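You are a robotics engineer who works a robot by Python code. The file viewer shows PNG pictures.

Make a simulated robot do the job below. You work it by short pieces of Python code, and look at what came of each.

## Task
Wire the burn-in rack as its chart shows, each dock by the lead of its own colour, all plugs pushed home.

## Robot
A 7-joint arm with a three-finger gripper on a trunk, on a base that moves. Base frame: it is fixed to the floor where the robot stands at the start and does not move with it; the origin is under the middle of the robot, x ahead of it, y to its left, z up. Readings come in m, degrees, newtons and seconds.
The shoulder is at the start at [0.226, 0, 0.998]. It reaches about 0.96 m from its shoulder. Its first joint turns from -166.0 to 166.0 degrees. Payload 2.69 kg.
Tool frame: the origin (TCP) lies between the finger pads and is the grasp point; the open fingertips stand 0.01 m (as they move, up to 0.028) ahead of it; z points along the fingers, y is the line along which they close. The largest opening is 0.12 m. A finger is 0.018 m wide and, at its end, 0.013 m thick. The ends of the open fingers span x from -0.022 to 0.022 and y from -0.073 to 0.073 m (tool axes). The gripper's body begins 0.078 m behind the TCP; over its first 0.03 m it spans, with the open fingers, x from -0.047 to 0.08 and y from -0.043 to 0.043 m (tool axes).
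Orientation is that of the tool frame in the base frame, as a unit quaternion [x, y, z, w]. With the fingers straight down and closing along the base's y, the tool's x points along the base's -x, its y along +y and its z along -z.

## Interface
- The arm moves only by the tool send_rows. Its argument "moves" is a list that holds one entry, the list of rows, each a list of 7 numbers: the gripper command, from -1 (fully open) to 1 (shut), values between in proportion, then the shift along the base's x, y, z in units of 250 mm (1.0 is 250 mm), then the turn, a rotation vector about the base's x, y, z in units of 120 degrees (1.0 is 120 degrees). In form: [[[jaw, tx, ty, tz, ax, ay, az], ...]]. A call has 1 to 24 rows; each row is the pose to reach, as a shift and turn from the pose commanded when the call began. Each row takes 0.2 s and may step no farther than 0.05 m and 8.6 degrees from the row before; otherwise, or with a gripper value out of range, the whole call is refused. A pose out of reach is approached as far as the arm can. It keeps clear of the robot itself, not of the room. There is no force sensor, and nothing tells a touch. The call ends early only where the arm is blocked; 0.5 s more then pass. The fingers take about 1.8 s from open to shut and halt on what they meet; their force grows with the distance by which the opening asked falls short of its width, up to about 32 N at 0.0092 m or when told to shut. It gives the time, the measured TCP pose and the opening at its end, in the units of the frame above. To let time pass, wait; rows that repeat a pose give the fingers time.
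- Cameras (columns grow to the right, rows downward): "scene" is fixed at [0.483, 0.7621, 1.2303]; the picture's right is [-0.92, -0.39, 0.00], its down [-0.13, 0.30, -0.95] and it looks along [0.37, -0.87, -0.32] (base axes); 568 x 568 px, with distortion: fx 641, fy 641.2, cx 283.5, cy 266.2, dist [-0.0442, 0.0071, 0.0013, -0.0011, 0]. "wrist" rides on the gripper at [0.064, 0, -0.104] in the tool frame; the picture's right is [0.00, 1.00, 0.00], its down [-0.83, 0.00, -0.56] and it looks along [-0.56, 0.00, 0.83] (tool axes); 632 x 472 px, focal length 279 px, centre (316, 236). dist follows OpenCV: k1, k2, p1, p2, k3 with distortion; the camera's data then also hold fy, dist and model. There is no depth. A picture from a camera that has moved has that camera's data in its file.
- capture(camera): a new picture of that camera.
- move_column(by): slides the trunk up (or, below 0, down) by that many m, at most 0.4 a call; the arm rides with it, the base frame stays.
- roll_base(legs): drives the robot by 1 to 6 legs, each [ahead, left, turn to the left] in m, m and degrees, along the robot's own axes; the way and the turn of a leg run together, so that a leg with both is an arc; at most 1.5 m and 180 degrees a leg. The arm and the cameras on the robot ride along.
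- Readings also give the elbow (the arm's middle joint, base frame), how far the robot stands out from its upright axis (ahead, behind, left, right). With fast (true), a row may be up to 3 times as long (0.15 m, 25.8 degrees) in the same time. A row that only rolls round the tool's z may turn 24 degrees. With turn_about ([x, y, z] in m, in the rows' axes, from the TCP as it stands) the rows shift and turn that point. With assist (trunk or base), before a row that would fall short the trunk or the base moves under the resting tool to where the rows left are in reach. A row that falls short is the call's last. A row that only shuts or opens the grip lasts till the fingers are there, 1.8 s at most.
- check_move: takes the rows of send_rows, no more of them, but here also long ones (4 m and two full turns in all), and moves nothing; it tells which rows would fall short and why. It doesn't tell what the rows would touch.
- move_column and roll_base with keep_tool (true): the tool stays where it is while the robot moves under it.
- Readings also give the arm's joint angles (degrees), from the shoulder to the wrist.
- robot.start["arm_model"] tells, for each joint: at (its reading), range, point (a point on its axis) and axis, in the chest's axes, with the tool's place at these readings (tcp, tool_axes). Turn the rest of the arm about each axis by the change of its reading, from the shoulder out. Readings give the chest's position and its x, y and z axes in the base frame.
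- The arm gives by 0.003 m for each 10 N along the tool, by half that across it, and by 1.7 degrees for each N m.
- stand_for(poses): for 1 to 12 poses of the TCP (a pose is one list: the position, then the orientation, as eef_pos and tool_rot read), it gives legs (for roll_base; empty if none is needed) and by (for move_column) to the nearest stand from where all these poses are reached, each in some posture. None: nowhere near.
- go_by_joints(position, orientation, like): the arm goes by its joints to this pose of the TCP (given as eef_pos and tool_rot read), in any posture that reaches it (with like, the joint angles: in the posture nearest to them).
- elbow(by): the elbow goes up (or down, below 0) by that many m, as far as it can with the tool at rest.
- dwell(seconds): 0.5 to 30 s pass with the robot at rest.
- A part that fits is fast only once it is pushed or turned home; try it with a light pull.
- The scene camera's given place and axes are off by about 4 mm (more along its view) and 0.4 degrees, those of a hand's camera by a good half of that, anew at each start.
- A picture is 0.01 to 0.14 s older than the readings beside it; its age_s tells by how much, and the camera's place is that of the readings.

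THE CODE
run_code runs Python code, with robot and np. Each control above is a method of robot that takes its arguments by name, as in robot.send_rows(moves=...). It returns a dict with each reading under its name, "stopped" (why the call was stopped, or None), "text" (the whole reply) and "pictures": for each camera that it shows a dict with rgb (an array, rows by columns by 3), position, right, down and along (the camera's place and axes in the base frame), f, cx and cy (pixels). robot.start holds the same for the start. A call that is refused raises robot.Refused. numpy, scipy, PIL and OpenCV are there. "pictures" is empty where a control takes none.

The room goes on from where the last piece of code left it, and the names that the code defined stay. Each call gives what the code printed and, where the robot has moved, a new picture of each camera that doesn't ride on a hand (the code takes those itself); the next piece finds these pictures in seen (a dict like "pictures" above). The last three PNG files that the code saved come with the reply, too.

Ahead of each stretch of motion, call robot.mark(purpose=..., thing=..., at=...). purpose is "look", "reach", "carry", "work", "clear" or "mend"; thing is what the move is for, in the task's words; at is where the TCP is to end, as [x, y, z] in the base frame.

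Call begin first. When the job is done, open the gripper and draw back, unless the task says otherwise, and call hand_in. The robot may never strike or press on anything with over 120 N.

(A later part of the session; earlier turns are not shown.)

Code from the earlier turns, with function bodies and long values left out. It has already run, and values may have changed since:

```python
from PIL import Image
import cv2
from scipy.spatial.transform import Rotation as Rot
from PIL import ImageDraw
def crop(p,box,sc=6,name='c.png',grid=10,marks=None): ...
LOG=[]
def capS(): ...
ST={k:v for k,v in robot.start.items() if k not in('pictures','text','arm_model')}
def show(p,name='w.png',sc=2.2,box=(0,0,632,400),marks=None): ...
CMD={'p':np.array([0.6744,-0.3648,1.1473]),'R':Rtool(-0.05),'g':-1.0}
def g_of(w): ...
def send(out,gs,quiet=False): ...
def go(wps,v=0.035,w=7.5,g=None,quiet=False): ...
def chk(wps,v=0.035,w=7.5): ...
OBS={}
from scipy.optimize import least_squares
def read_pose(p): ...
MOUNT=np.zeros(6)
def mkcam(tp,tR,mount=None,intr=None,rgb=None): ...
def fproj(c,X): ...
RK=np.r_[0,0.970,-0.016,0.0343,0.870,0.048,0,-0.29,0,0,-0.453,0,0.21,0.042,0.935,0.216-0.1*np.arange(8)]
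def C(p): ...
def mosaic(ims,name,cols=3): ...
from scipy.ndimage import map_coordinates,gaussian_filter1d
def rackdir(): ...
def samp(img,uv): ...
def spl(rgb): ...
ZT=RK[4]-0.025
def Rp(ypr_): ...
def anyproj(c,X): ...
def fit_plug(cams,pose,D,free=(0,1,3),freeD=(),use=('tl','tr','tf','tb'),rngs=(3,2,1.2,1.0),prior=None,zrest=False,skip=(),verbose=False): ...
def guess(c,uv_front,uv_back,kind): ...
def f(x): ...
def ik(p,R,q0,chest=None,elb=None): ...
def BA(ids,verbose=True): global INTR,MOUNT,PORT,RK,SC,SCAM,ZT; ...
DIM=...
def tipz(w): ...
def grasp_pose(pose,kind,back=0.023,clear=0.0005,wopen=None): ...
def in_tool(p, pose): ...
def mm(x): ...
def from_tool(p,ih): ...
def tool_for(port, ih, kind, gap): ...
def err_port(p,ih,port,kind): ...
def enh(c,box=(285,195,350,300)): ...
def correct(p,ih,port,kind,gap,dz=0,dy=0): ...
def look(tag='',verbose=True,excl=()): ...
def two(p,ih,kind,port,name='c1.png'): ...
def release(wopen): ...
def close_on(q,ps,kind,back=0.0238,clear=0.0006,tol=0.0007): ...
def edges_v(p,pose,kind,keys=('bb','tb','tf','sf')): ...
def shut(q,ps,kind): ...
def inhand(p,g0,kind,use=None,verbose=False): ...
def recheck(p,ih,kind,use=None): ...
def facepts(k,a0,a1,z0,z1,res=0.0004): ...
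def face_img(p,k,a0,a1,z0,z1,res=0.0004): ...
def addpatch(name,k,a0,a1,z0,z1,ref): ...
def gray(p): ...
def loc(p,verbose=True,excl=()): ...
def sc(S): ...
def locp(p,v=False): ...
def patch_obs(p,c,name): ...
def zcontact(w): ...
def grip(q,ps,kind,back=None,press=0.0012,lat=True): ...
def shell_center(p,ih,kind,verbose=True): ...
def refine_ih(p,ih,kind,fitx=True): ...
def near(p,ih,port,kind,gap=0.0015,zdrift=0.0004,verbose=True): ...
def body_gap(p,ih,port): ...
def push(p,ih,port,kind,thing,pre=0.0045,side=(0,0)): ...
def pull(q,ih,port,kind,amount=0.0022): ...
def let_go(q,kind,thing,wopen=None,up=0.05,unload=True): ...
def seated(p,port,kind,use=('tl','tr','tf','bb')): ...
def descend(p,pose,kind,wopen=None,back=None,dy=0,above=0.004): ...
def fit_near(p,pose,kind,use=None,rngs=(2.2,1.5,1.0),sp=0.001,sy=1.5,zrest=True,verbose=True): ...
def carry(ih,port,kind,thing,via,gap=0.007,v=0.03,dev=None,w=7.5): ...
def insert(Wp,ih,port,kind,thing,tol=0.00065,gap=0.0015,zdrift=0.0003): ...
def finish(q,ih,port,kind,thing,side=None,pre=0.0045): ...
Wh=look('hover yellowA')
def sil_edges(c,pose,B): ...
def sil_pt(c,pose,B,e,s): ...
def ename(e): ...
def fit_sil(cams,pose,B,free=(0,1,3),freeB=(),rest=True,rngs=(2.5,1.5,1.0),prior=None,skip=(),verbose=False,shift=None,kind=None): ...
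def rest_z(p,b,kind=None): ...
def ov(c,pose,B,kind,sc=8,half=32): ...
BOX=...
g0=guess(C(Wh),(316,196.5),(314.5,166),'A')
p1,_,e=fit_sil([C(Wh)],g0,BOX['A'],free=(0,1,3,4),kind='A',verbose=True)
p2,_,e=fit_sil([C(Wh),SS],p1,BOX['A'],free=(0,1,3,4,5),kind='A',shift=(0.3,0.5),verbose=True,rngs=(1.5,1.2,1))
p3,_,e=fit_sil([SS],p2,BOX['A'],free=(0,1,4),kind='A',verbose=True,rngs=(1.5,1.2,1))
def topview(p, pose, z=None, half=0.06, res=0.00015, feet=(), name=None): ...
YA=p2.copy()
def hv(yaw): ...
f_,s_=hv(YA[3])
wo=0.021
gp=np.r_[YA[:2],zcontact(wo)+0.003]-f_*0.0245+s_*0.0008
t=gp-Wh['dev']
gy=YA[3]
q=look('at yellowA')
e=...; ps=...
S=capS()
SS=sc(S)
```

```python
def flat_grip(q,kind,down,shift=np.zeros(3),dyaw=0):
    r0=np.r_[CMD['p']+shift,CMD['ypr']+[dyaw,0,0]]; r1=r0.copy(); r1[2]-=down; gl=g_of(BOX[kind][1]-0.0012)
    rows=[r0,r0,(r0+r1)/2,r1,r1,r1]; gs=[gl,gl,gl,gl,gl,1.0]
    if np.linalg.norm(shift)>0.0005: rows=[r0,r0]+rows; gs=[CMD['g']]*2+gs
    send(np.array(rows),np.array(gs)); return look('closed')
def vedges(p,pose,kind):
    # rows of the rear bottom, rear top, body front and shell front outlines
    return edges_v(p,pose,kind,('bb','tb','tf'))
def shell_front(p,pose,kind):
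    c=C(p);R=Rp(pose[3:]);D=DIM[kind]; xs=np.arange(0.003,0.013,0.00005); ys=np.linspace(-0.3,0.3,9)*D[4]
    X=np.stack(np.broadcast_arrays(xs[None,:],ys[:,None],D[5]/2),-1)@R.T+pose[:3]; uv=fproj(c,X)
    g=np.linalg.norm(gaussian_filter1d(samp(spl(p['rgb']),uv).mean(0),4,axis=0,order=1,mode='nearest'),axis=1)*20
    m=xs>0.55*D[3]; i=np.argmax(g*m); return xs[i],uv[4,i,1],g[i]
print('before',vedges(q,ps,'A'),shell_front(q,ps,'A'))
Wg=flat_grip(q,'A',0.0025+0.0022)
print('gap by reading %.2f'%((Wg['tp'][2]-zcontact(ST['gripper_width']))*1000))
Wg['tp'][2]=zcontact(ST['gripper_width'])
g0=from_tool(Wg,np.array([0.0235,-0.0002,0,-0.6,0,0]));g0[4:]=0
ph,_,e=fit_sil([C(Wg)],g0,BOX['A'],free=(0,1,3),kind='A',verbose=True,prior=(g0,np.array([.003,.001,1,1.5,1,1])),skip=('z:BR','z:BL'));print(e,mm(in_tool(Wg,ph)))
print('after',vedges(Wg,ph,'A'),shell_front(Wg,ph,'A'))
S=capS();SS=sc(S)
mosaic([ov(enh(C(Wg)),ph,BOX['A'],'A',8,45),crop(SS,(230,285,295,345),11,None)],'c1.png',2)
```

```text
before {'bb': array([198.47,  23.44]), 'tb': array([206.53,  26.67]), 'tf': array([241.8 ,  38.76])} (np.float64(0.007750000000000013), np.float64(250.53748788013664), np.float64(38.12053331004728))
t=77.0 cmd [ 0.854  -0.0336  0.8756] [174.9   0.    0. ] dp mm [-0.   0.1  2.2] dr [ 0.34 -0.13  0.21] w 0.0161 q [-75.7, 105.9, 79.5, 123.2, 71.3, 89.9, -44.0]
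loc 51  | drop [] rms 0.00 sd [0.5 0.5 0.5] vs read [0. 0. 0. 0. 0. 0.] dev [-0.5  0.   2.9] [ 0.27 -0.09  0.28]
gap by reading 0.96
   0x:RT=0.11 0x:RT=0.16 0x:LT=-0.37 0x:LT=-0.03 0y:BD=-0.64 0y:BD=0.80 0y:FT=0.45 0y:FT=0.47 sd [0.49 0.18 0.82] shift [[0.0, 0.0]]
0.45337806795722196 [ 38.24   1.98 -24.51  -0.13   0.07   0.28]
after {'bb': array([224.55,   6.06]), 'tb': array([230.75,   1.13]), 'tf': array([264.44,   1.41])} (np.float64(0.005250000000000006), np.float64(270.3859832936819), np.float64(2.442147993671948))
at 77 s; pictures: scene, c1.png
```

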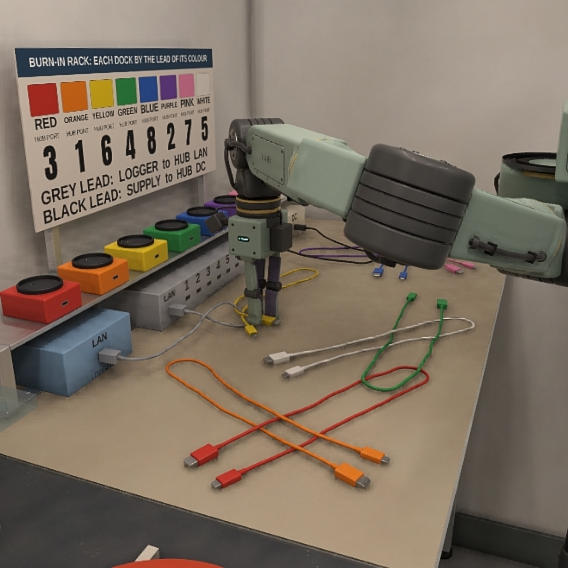

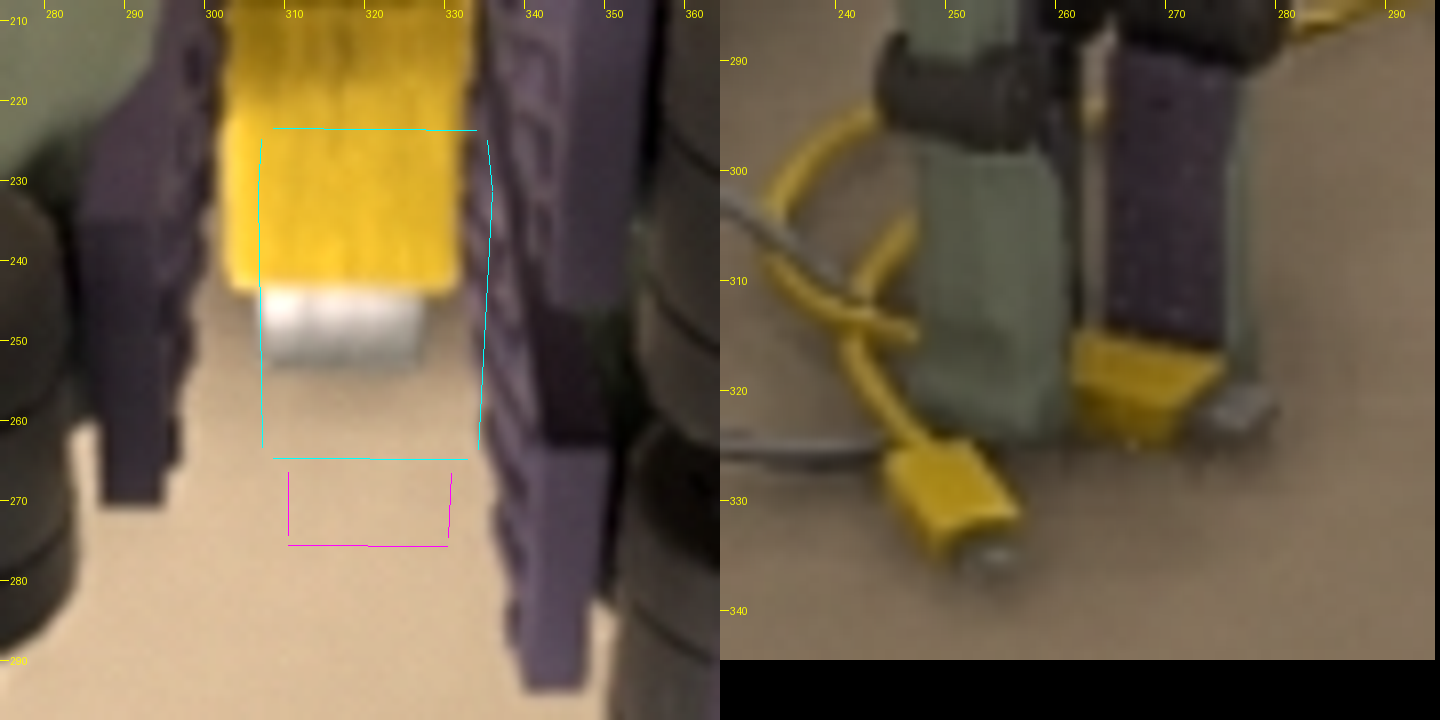

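```python
def rel_motion(pa,pb,boxes=None,z=None):
    # pose of pb from pose of pa by aligning the table (cables at ~3 mm); returns tp,tR for pb
    z=ZT+0.003 if z is None else z
    def pre(p):
        a=np.log(p['rgb'].astype('f4')+20); ch=np.stack([a[...,0]-a[...,1],a[...,1]-a[...,2],0.5*a.mean(2)],-1)
        return cv2.GaussianBlur(ch,(0,0),1.0)-cv2.GaussianBlur(ch,(0,0),5)
    A=pre(pa);Bm=pre(pb); mask=np.zeros(A.shape[:2],'u1'); mask[6:355,6:626]=1
    cv2.fillPoly(mask,[np.array([(245,150),(395,140),(440,200),(520,360),(160,360),(215,225)])],0)
    if boxes:
        m2=np.zeros_like(mask)
        for x0,y0,x1,y1 in boxes: m2[y0:y1,x0:x1]=1
        mask*=m2
    gm=np.linalg.norm(cv2.Sobel(A,cv2.CV_32F,1,0),axis=2)+np.linalg.norm(cv2.Sobel(A,cv2.CV_32F,0,1),axis=2)
    vs,us=np.nonzero((gm>0.25)&(mask>0)); ca=C(pa)
    r=np.c_[(us-ca['cx'])/ca['f'],(vs-ca['cy'])/ca['f'],np.ones(len(us))]@ca['R'].T; X=ca['position']+r*((z-ca['position'][2])/r[:,2])[:,None]
    ok=X[:,0]<0.955; X=X[ok];T=A[vs[ok],us[ok]]
    tp0=pa['tp']+(read_pose(pb)[0]-read_pose(pa)[0]); R0=read_pose(pb)[1]
    def f(d):
        u=fproj(mkcam(tp0+d[:3]*1e-3,Rot.from_rotvec(d[3:],degrees=True)*R0),X)
        return np.r_[((np.stack([map_coordinates(Bm[...,c],[u[:,1],u[:,0]],order=1,mode='nearest') for c in range(3)],-1)-T)/0.02).ravel(),d[3:]/0.03]
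    s=least_squares(f,np.zeros(6),loss='cauchy',diff_step=None,x_scale=[1,1,1,.3,.3,.3],jac='3-point')
    return tp0+s.x[:3]*1e-3,Rot.from_rotvec(s.x[3:],degrees=True)*R0,len(X),np.median(np.abs(s.fun))
loc(Wg,False)
for a,b in ((q,Wg),(Wh,q)):
    tp_,tR_,N,md=rel_motion(a,b,boxes=[(0,100,200,360),(420,0,632,200)]); print('rel',mm(tp_-a['tp']),'readings',mm(b['tp']-a['tp']),N,md)
print('q above',(q['tp'][2]-zcontact(0.016))*1000,'Wg',(Wg['tp'][2]-zcontact(0.016))*1000)
def fit_hand(p,kind,x0=0.024,pitch=0,verbose=True):
    g0=from_tool(p,np.array([x0,-0.0002,-0.024,-0.6,0,0]));g0[4]=pitch;g0[5]=0;g0[2]=rest_z(g0,BOX[kind],kind)
    ph,_,e=fit_sil([C(p)],g0,BOX[kind],free=(0,1,3),kind=kind,verbose=verbose,rngs=(3.5,2,1.2,1),prior=(g0,np.array([.003,.0007,1,1.5,1,1])),skip=('z:BR','z:BL'))
    print('in hand',mm(in_tool(p,ph)),'e %.2f'%e); return ph
ph=fit_hand(Wg,'A');print('after',vedges(Wg,ph,'A'),shell_front(Wg,ph,'A'))
mosaic([ov(enh(C(Wg)),ph,BOX['A'],'A',8,45)],'c1.png',2)
```

```text
rel [ 0.3  -0.21 -3.33] readings [ 1.36 -1.43 -1.82] 14883 0.3232416808605194
rel [  0.91   9.44 -59.08] readings [  0.66   1.74 -57.71] 18774 1.591663122177124
q above 2.7885928529616244 Wg 0.9716824655151557
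   0x:RT=-0.24 0x:RT=-0.59 0x:LT=0.41 0x:LT=0.24 0y:BD=-0.15 0y:BD=-0.36 0y:FT=0.25 0y:FT=0.47 sd [0.13 0.25 1.  ] shift [[0.0, 0.0]]
in hand [ 23.74  -0.43 -25.5   -1.43   0.06   0.28] e 0.37
after {'bb': array([199.57,  29.63]), 'tb': array([208.1,  24.6]), 'tf': array([243.22,  43.17])} (np.float64(0.005250000000000006), np.float64(249.82039012634468), np.float64(28.214190949540235))
at 77 s; pictures: c1.png
```

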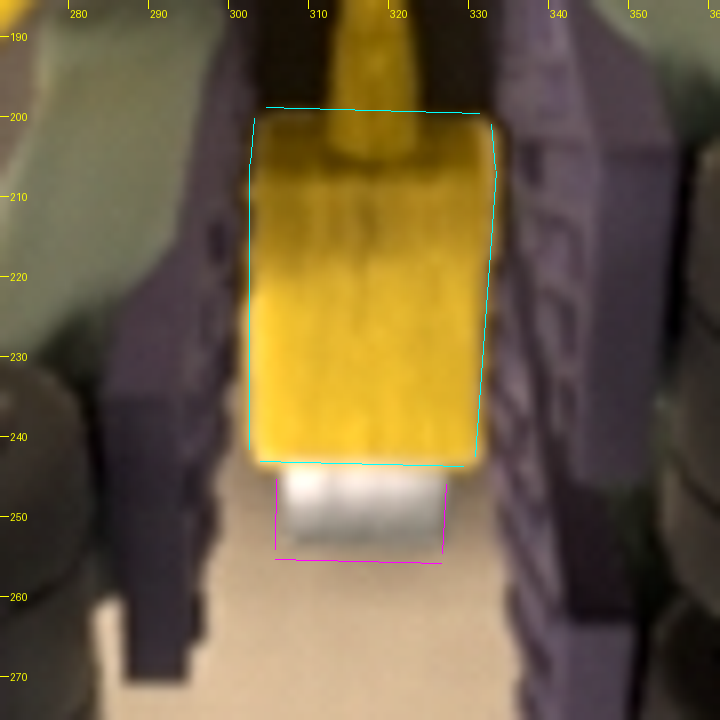

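```python
Wg['tp'][2]=zcontact(0.016)+0.00035
ph=fit_hand(Wg,'A');IH=in_tool(Wg,ph);IH[4:]=0;IH[0]-=0.00035
IH=refine_ih(Wg,IH,'A',fitx=False)
DIM['A']=[0.0232,0.0155,0.0076,0.0095,0.012,0.0045]
p0=CMD['p'].copy();y=CMD['ypr'].copy()
Wp=carry(IH,'6','A','yellow lead',[(p0+[-0.002,-0.002,0.02],y-[5,0,0]),(np.array([0.835,-0.07,0.92]),140),(np.array([0.85,-0.16,0.925]),60),(np.array([0.895,-0.188,0.91]),6)],w=8.3)
refine_ih(Wp,IH,'A');two(Wp,IH,'A','6');show(Wp)
```

```text
0x:RT=-0.18 0x:RT=-0.50 0x:LT=0.32 0x:LT=0.19 0y:BD=-0.20 0y:BD=-0.38 0y:FT=0.41 0y:FT=0.64 sd [0.16 0.24 0.94] shift [[0.0, 0.0]]
in hand [ 23.41  -0.46 -24.88  -1.54   0.06   0.28] e 0.38
shell centre y -0.41 mm at x 28.6, width 11.30, strength 39
ih [ 23.06  -0.3  -24.88  -1.08   0.     0.  ]
t=82.9 cmd [ 0.9313 -0.1906  0.8982] [1.6 0.  0. ] dp mm [-0.8 -1.1 -0.5] dr [ 0.23  0.   -0.13] w 0.0161 q [-45.0, 101.9, 78.5, 106.9, 75.2, 97.5, 114.3]
loc 52 1 2 3 8 d2 d3 d8 DCD DCC DCM | drop ['4', 'd6'] rms 0.09 sd [0.03 0.06 0.06] vs read [-0.4   0.66  0.94  0.06  0.05  0.07] dev [ 0.2 -0.4 -0.2] [0.29 0.   0.06]
err [-6.34 -0.29 -0.99  0.06  0.    0.29]
shell centre y 1.04 mm at x 28.6, width 11.30, strength 8
ih [ 22.39   0.77 -24.88   2.76   0.     0.  ]
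at 83 s; pictures: scene, c1.png, w.png
```

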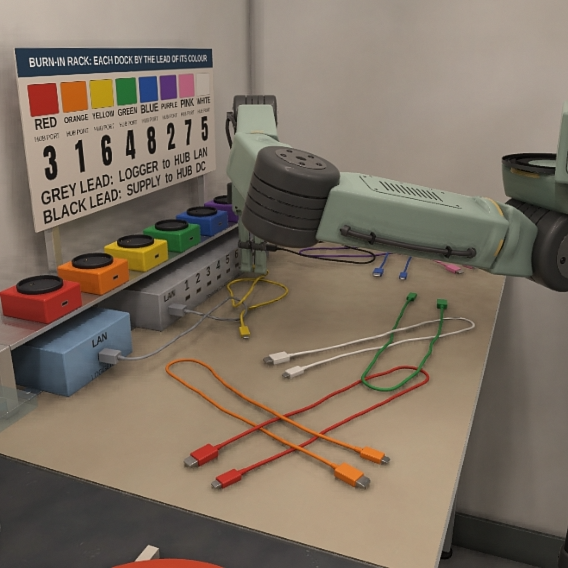

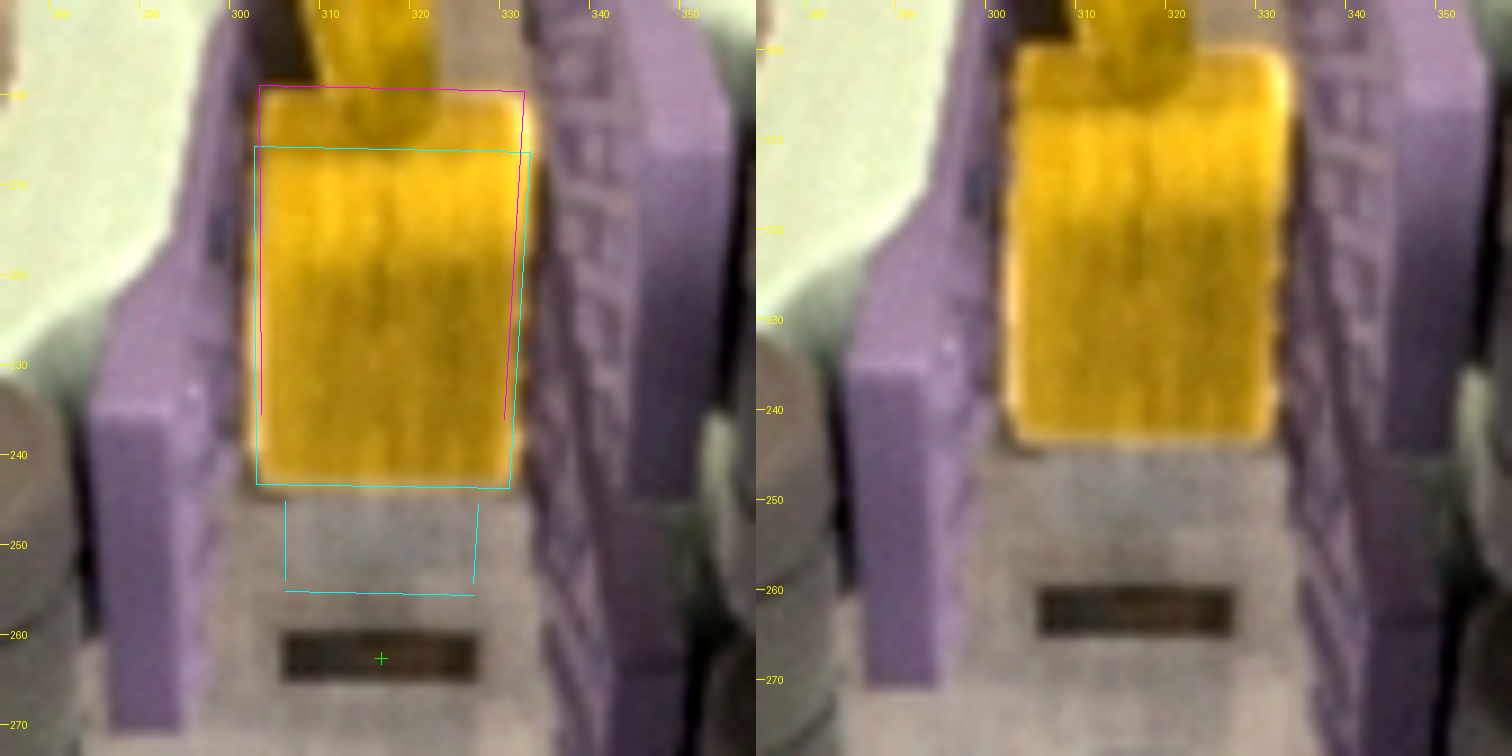

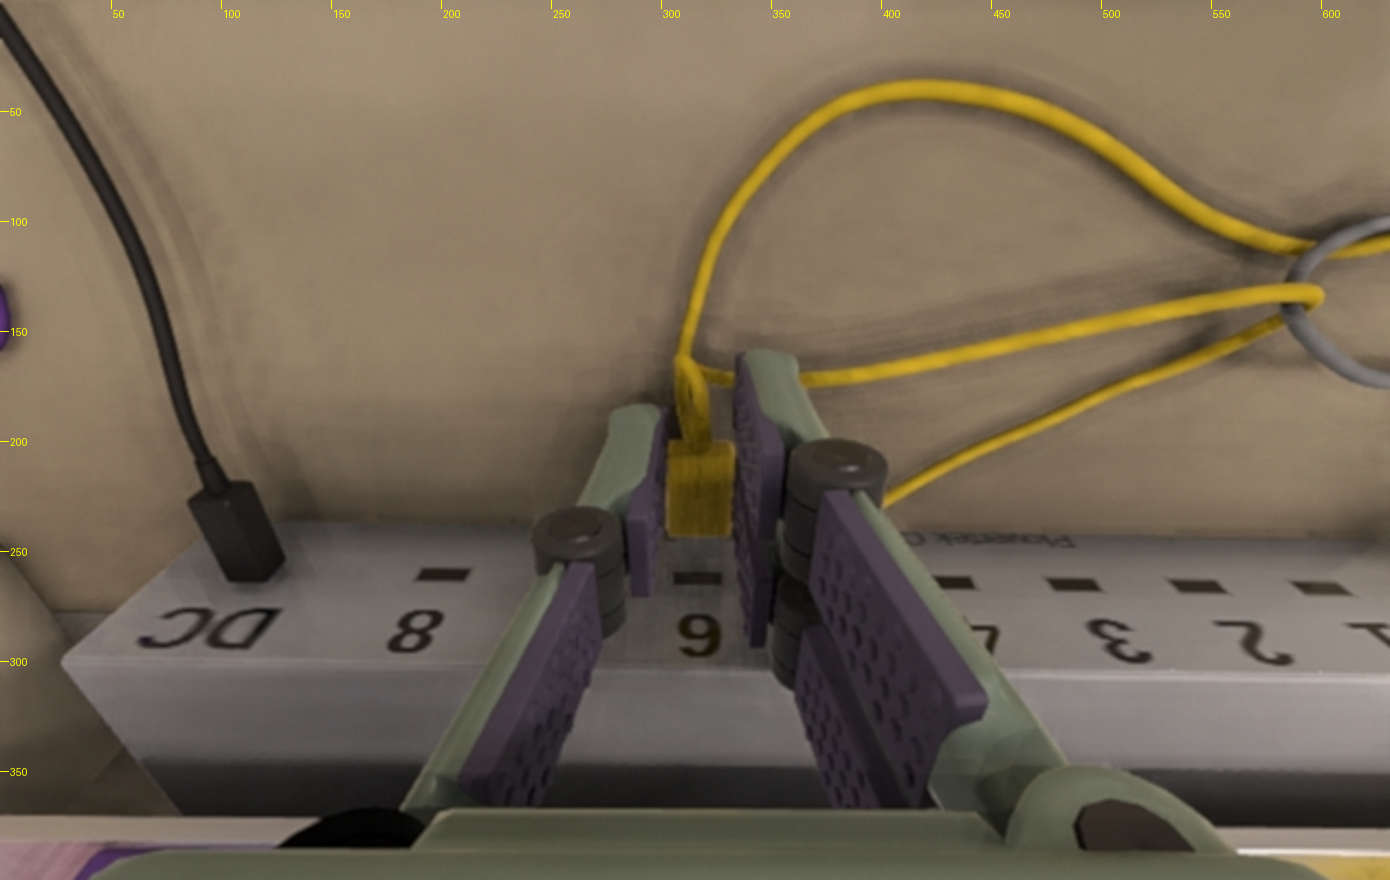

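```python
IH[1]=-0.0002;IH[3]=-0.8
Wn,Wa,Wb=insert(Wp,IH,'6','A','yellow lead into hub port 6',zdrift=0.0007,gap=0.001)
```

```text
t=83.9 cmd [ 0.9366 -0.1904  0.8985] [1.6 0.  0. ] dp mm [-1.   0.9  0.1] dr [ 0.23  0.   -0.13] w 0.0161 q [-44.7, 101.9, 78.6, 106.0, 75.4, 97.6, 115.0]
loc 53 1 2 3 4 8 d2 d3 d8 DCD DCC DCM | drop ['d6'] rms 0.10 sd [0.03 0.04 0.05] vs read [ 0.36 -0.33  0.65  0.05  0.02  0.09] dev [-0.2  0.3 -0.4] [ 0.26 -0.04  0.08]
err [-1.33  0.75 -0.83  0.37  0.05  0.26]
at 84 s; pictures: scene, c1.png
```

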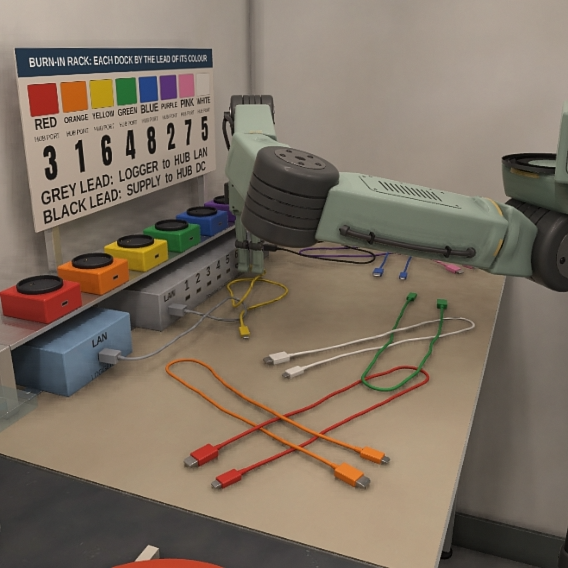

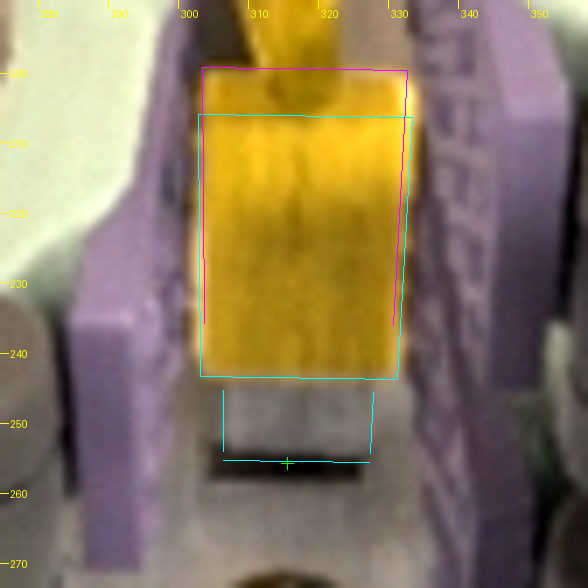

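```python
def push(p,ih,port,kind,thing,pre=0.0045,side=(0,0)):
    n,l=rackdir(); y=CMD['ypr'].copy()
    robot.mark(purpose='work',thing=thing,at=list(map(float,tool_for(port,ih,kind,-DIM[kind][3])[0])))
    t0=CMD['p']+l*side[0]+[0,0,side[1]]; d=body_gap(p,ih,port)+pre
    go([(t0+0.0008*n,y),(t0+0.0022*n,y),(t0+0.004*n,y),(t0+d*n,y),(t0+d*n,y)],v=0.003)
    q=look('pushed '+port)
    w_,_,e=fit_plug([C(q)],from_tool(q,ih),DIM[kind],free=(0,1),use=('tf',),rngs=(2.5,1.2),prior=(from_tool(q,ih),np.array([.01]*3+[1]*3)))
    print('body gap %.2f mm'%(body_gap(q,ih,port)*1000),'slip %.2f'%((in_tool(q,w_)[0]-ih[0])*1000),'err',mm(err_port(q,ih,port,kind)))
    return q
Wa,Wb=finish(Wn,IH,'6','A','yellow lead into hub port 6',side=(-0.0009,0.0008))
```

```text
t=85.8 cmd [ 0.952  -0.1911  0.8993] [1.6 0.  0. ] dp mm [-6.2  0.3 -0.2] dr [ 0.45  0.46 -0.02] w 0.0161 q [-43.2, 102.0, 79.2, 103.0, 75.3, 98.3, 116.4]
loc 54 2 3 4 8 d2 d3 d6 d8 DCD DCC DCM | drop [] rms 0.16 sd [0.03 0.05 0.04] vs read [ 0.58 -0.38  0.94 -0.02  0.08  0.  ] dev [-5.3  0.2  0.7] [0.39 0.61 0.08]
body gap 0.86 mm slip 0.19 err [ 8.64 -0.14  0.65  0.37 -0.6   0.4 ]
t=86.7 cmd [ 0.9445 -0.1912  0.8993] [1.6 0.  0. ] dp mm [ 0.8  0.6 -0.7] dr [ 0.12 -0.34 -0.02] w 0.0161 q [-43.9, 102.0, 78.9, 104.3, 76.0, 97.5, 115.9]
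loc 55 2 3 4 8 d2 d3 d6 d8 DCD DCC DCM | drop [] rms 0.12 sd [0.03 0.05 0.04] vs read [ 0.52 -0.17  0.6   0.01  0.01 -0.02] dev [1.7 0.4 0.2] [ 0.14 -0.38  0.07]
after pull: body gap 0.95 mm err [ 8.55 -0.11  0.73  0.35  0.38  0.13]
at 87 s; pictures: scene, c1.png
```

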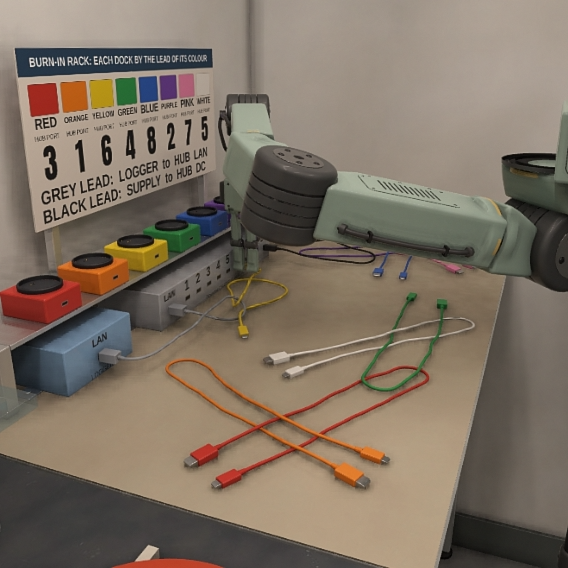

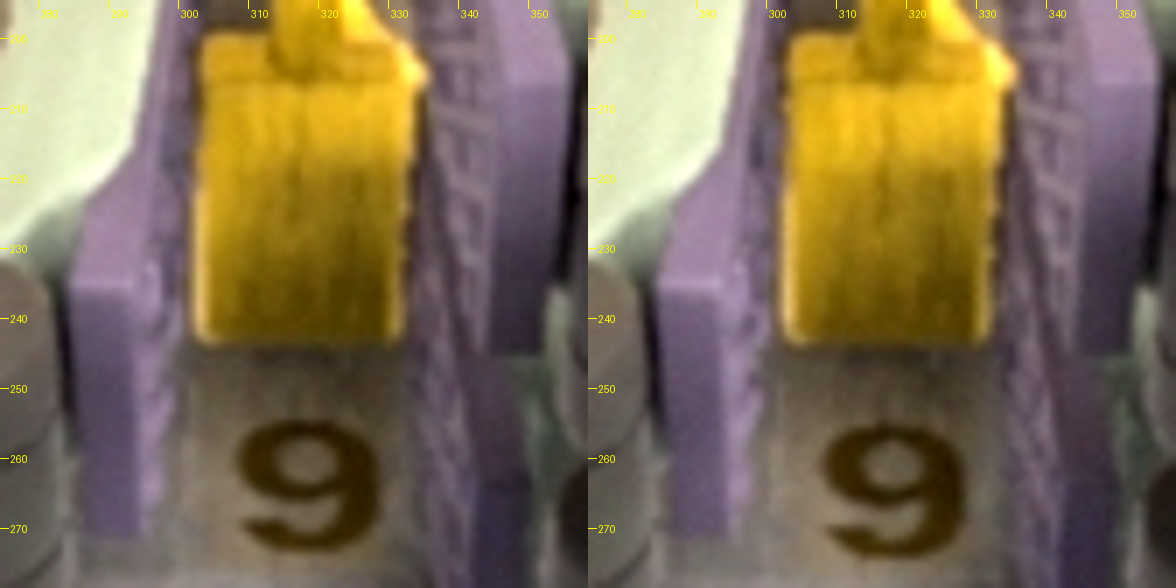

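```python
Wr=let_go(Wb,'A','yellow lead');q_=seated(Wr,'6','A')
show(Wr,'w1.png')
for i in (0,1,2): loc(LOG[i],False)
c1=C(LOG[1])
PL={}
for nm,kind,f_,b_ in [('pinkC','C',(277.5,30),(270.5,50)),('pinkA','A',(312,53),(303,73)),('purpleA','A',(218,59),(227,81)),('purpleC','C',(189,76),(198,94)),('blueA','A',(362,161),(346,163)),('blueC','C',(364,129),(349,130))]:
    p_,_,e=fit_plug([c1],guess(c1,f_,b_,kind),DIM[kind],zrest=True); PL[nm]=p_; print(nm,p_,round(e,2))
gp,gy,wo=grasp_pose(PL['pinkC'],'C')
wps=[(np.array([0.88,-0.24,0.975]),15),(gp+[0.02,0.01,0.09],gy-8),(gp+[0,0,0.06],gy)]
chk(wps+[(gp,gy)])
```

```text
loc 56 1 2 3 8 green blue purple d1 d2 d3 d6 d8 DCD DCC DCM | drop [] rms 0.09 sd [0.04 0.04 0.04] vs read [ 0.05 -0.42  0.53 -0.07 -0.02 -0.01] dev [ 0.6 -0.6  0.3] [-0.04  0.03  0.12]
   [(0, 'tl', 0.48), (0, 'tl', 0.34), (0, 'tr', -0.48), (0, 'tr', -0.34), (0, 'tf', -0.15), (0, 'bb', 0.69)]
6 seated gap 0.40 side 0.00 yaw 0.2 e 0.45
len 0.0214
pinkC [  0.5906  -0.4092   0.8522 151.3638   0.       0.    ] 0.09
len 0.0234
pinkA [  0.6129  -0.3702   0.853  147.8824   0.       0.    ] 0.16
len 0.0241
purpleA [   0.6203   -0.4849    0.853  -155.2124    0.        0.    ] 0.18
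len 0.021
purpleC [   0.6373   -0.5244    0.8522 -158.3045    0.        0.    ] 0.05
len 0.0231
blueA [ 0.7432 -0.2974  0.853  94.5982  0.      0.    ] 0.67
len 0.0204
blueC [ 0.6982 -0.2986  0.8522 95.9868  0.      0.    ] 0.48
every row is in reach
at 89 s; pictures: scene, w1.png
```

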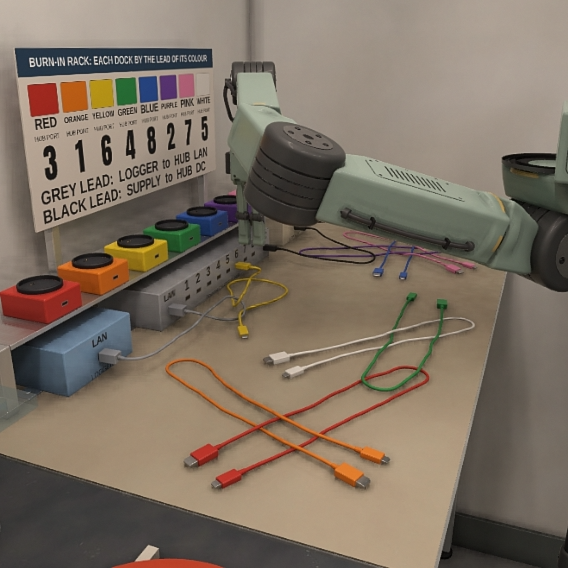

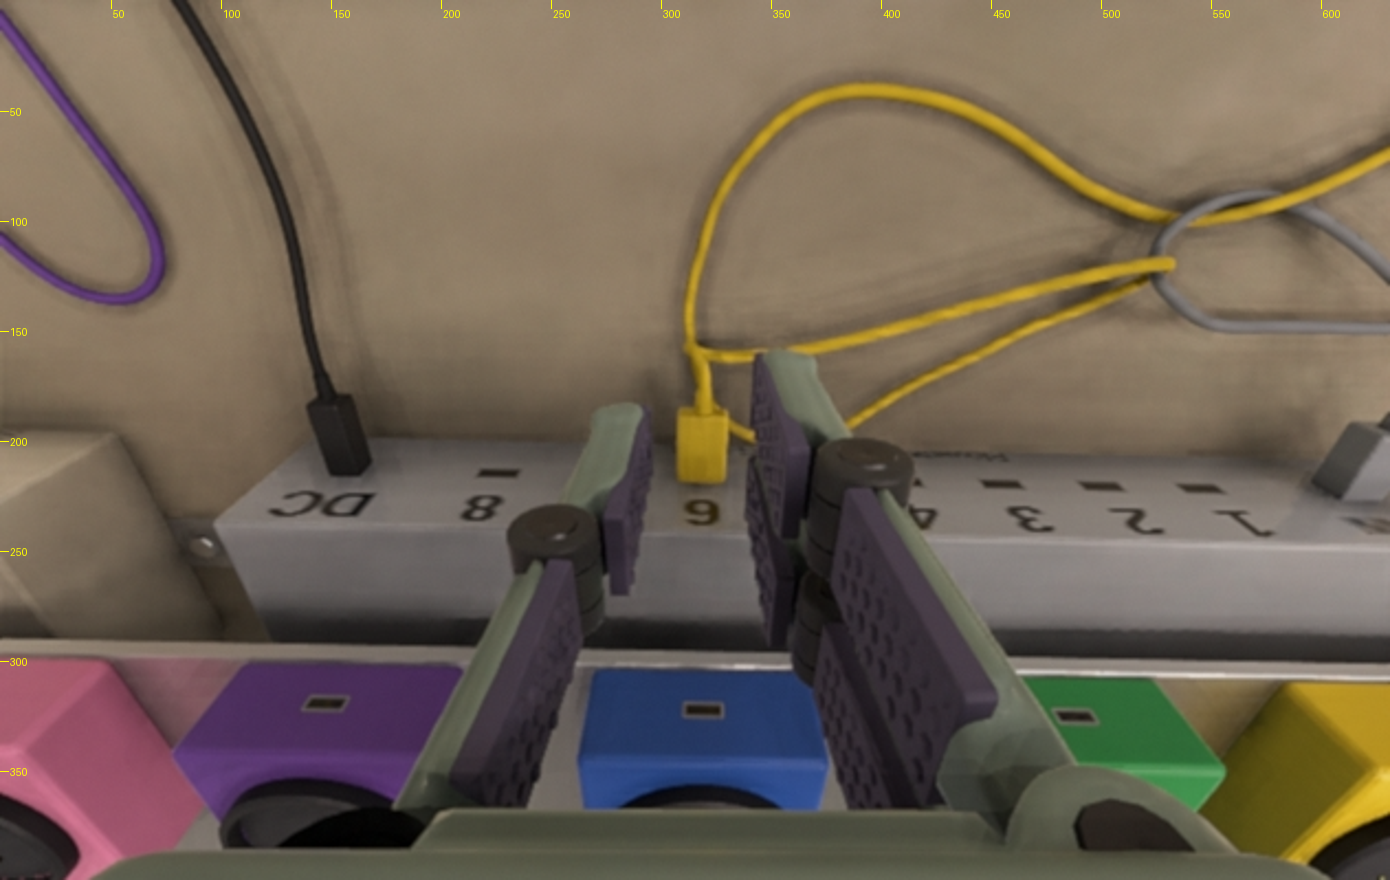

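```python
RK_old,MOUNT_old=RK.copy(),MOUNT.copy()
ids=[0,1,2,3,4,6,8,12,16,17,22,23,28,29,30,31,32,33,40,41,42,44,48,52,53,56]
BA([i for i in ids if len(OBS[i])>=2],verbose=False)
for i in (3,4,6,17,23,28,32,2): locp(LOG[i])
for i in (41,42,56,48): loc(LOG[i])
print(ZT)
robot.mark(purpose='reach',thing='pink lead',at=list(map(float,gp)))
go(wps,v=0.04,w=8.3,g=g_of(0.023))
Wh=look('hover pinkC');show(Wh,'w2.png')
```

```text
rack [ 0.01    0.9683 -0.0199  0.8739  0.0491 -0.2869 -0.4489  0.2109  0.0301  0.9457  0.231 ] 
mount [ 2.2092 -1.1099 -0.4   ] [ 0.1159  0.0065 -0.1672] sd [0.0216 0.0518 0.0424] 
scene [-1.5203  1.674  -0.0226] [-0.3232 -0.0938 -0.14  ] intr [279.2832 315.5024 235.5043] cost 94.41140720539806 538
loc 41 2 3 4 5 6 green d2 d3 d6 LANA LANN | drop ['d5'] rms 0.12 sd [0.07 0.07 0.11] vs read [ 0.88  0.   -0.43 -0.03  0.05  0.02] dev [-2.4  0.2  0.1] [-0.32  0.03  0.05]
loc 42 2 3 4 5 d2 d3 | drop [] rms 0.13 sd [0.05 0.09 0.16] vs read [ 0.53 -0.33 -0.25  0.13  0.12  0.04] dev [0.5 0.3 0.9] [0.02 0.3  0.07]
loc 56 1 2 3 8 green blue purple d1 d2 d3 d6 d8 DCD DCC DCM | drop [] rms 0.08 sd [0.04 0.04 0.04] vs read [-0.06 -0.33  0.33 -0.06 -0.02 -0.  ] dev [ 0.5 -0.5  0.1] [-0.04  0.03  0.13]
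loc 48 3 4 5 6 7 blue purple pink d5 d6 d7 supD supC supM DCM | drop [] rms 0.10 sd [0.04 0.03 0.04] vs read [-0.23 -0.16  0.    0.    0.04 -0.  ] dev [ 0.  -0.6  1.3] [-0.12  0.02  0.01]
0.8488682006064764
t=93.6 cmd [ 0.6108 -0.4202  0.9373] [151.4   0.    0. ] dp mm [-0.4 -0.5 -0.2] dr [-0.03 -0.11  0.04] w 0.0228 q [-4.4, 111.2, 69.3, 127.5, 60.9, 92.4, -99.0]
loc 57  | drop [] rms 0.00 sd [0.5 0.5 0.5] vs read [0. 0. 0. 0. 0. 0.] dev [-0.8  0.1 -0.3] [-0.04 -0.08  0.13]
at 94 s; pictures: scene, w2.png
```

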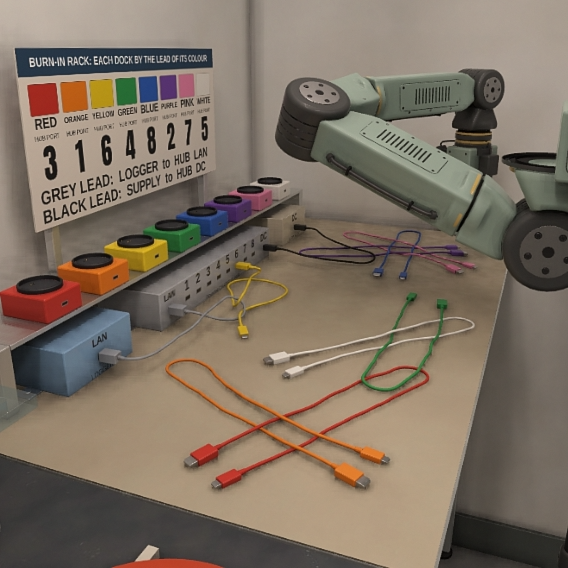

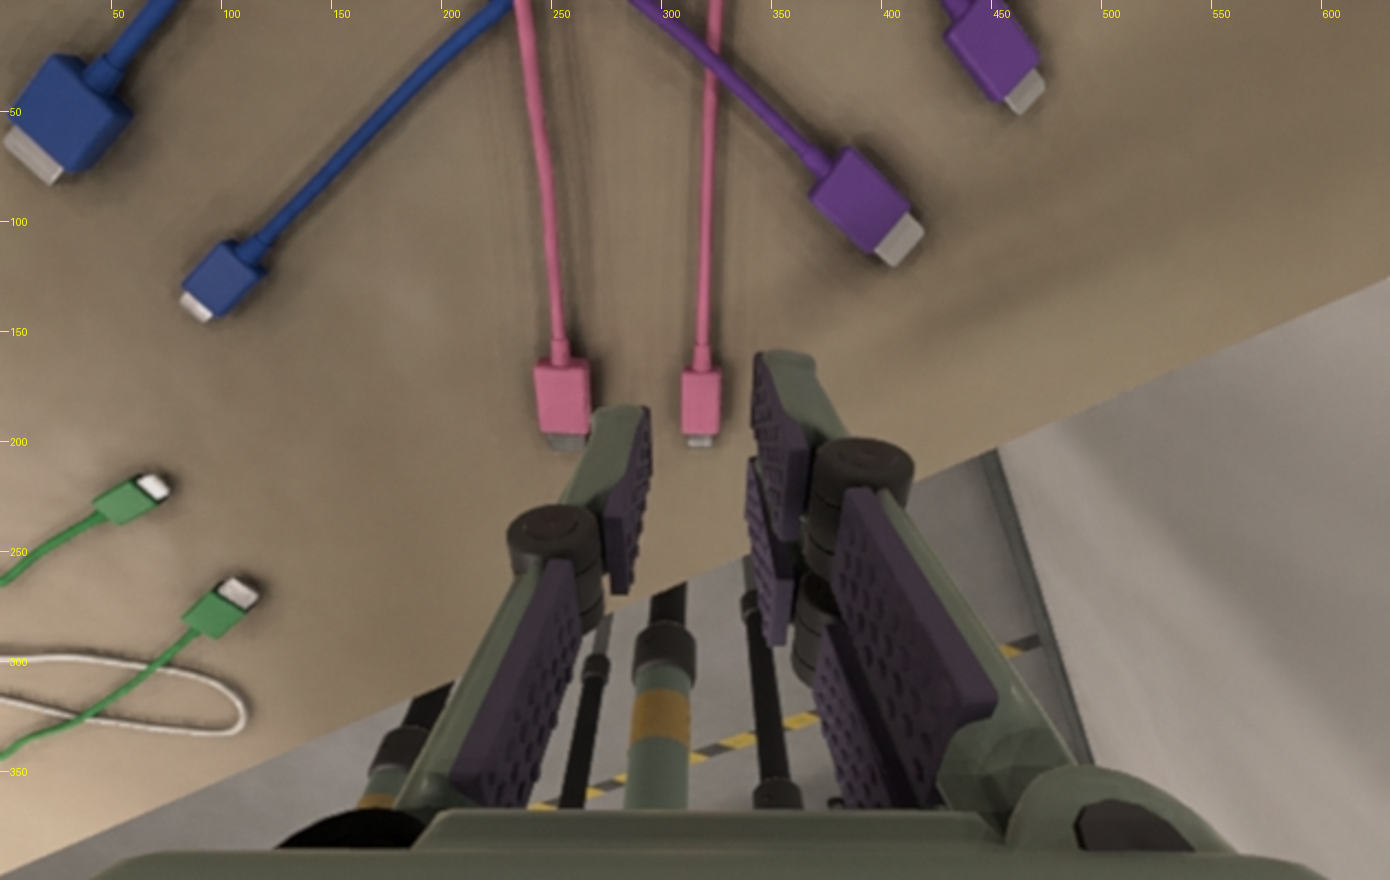

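```python
crop(LOG[1],(195,85,305,215),8,'c1.png');crop(LOG[2],(0,0,140,150),7,'c2.png')
S=capS();crop(S,(280,220,490,290),7,'c3.png')
```

```text
at 94 s; pictures: c1.png, c2.png, c3.png
```

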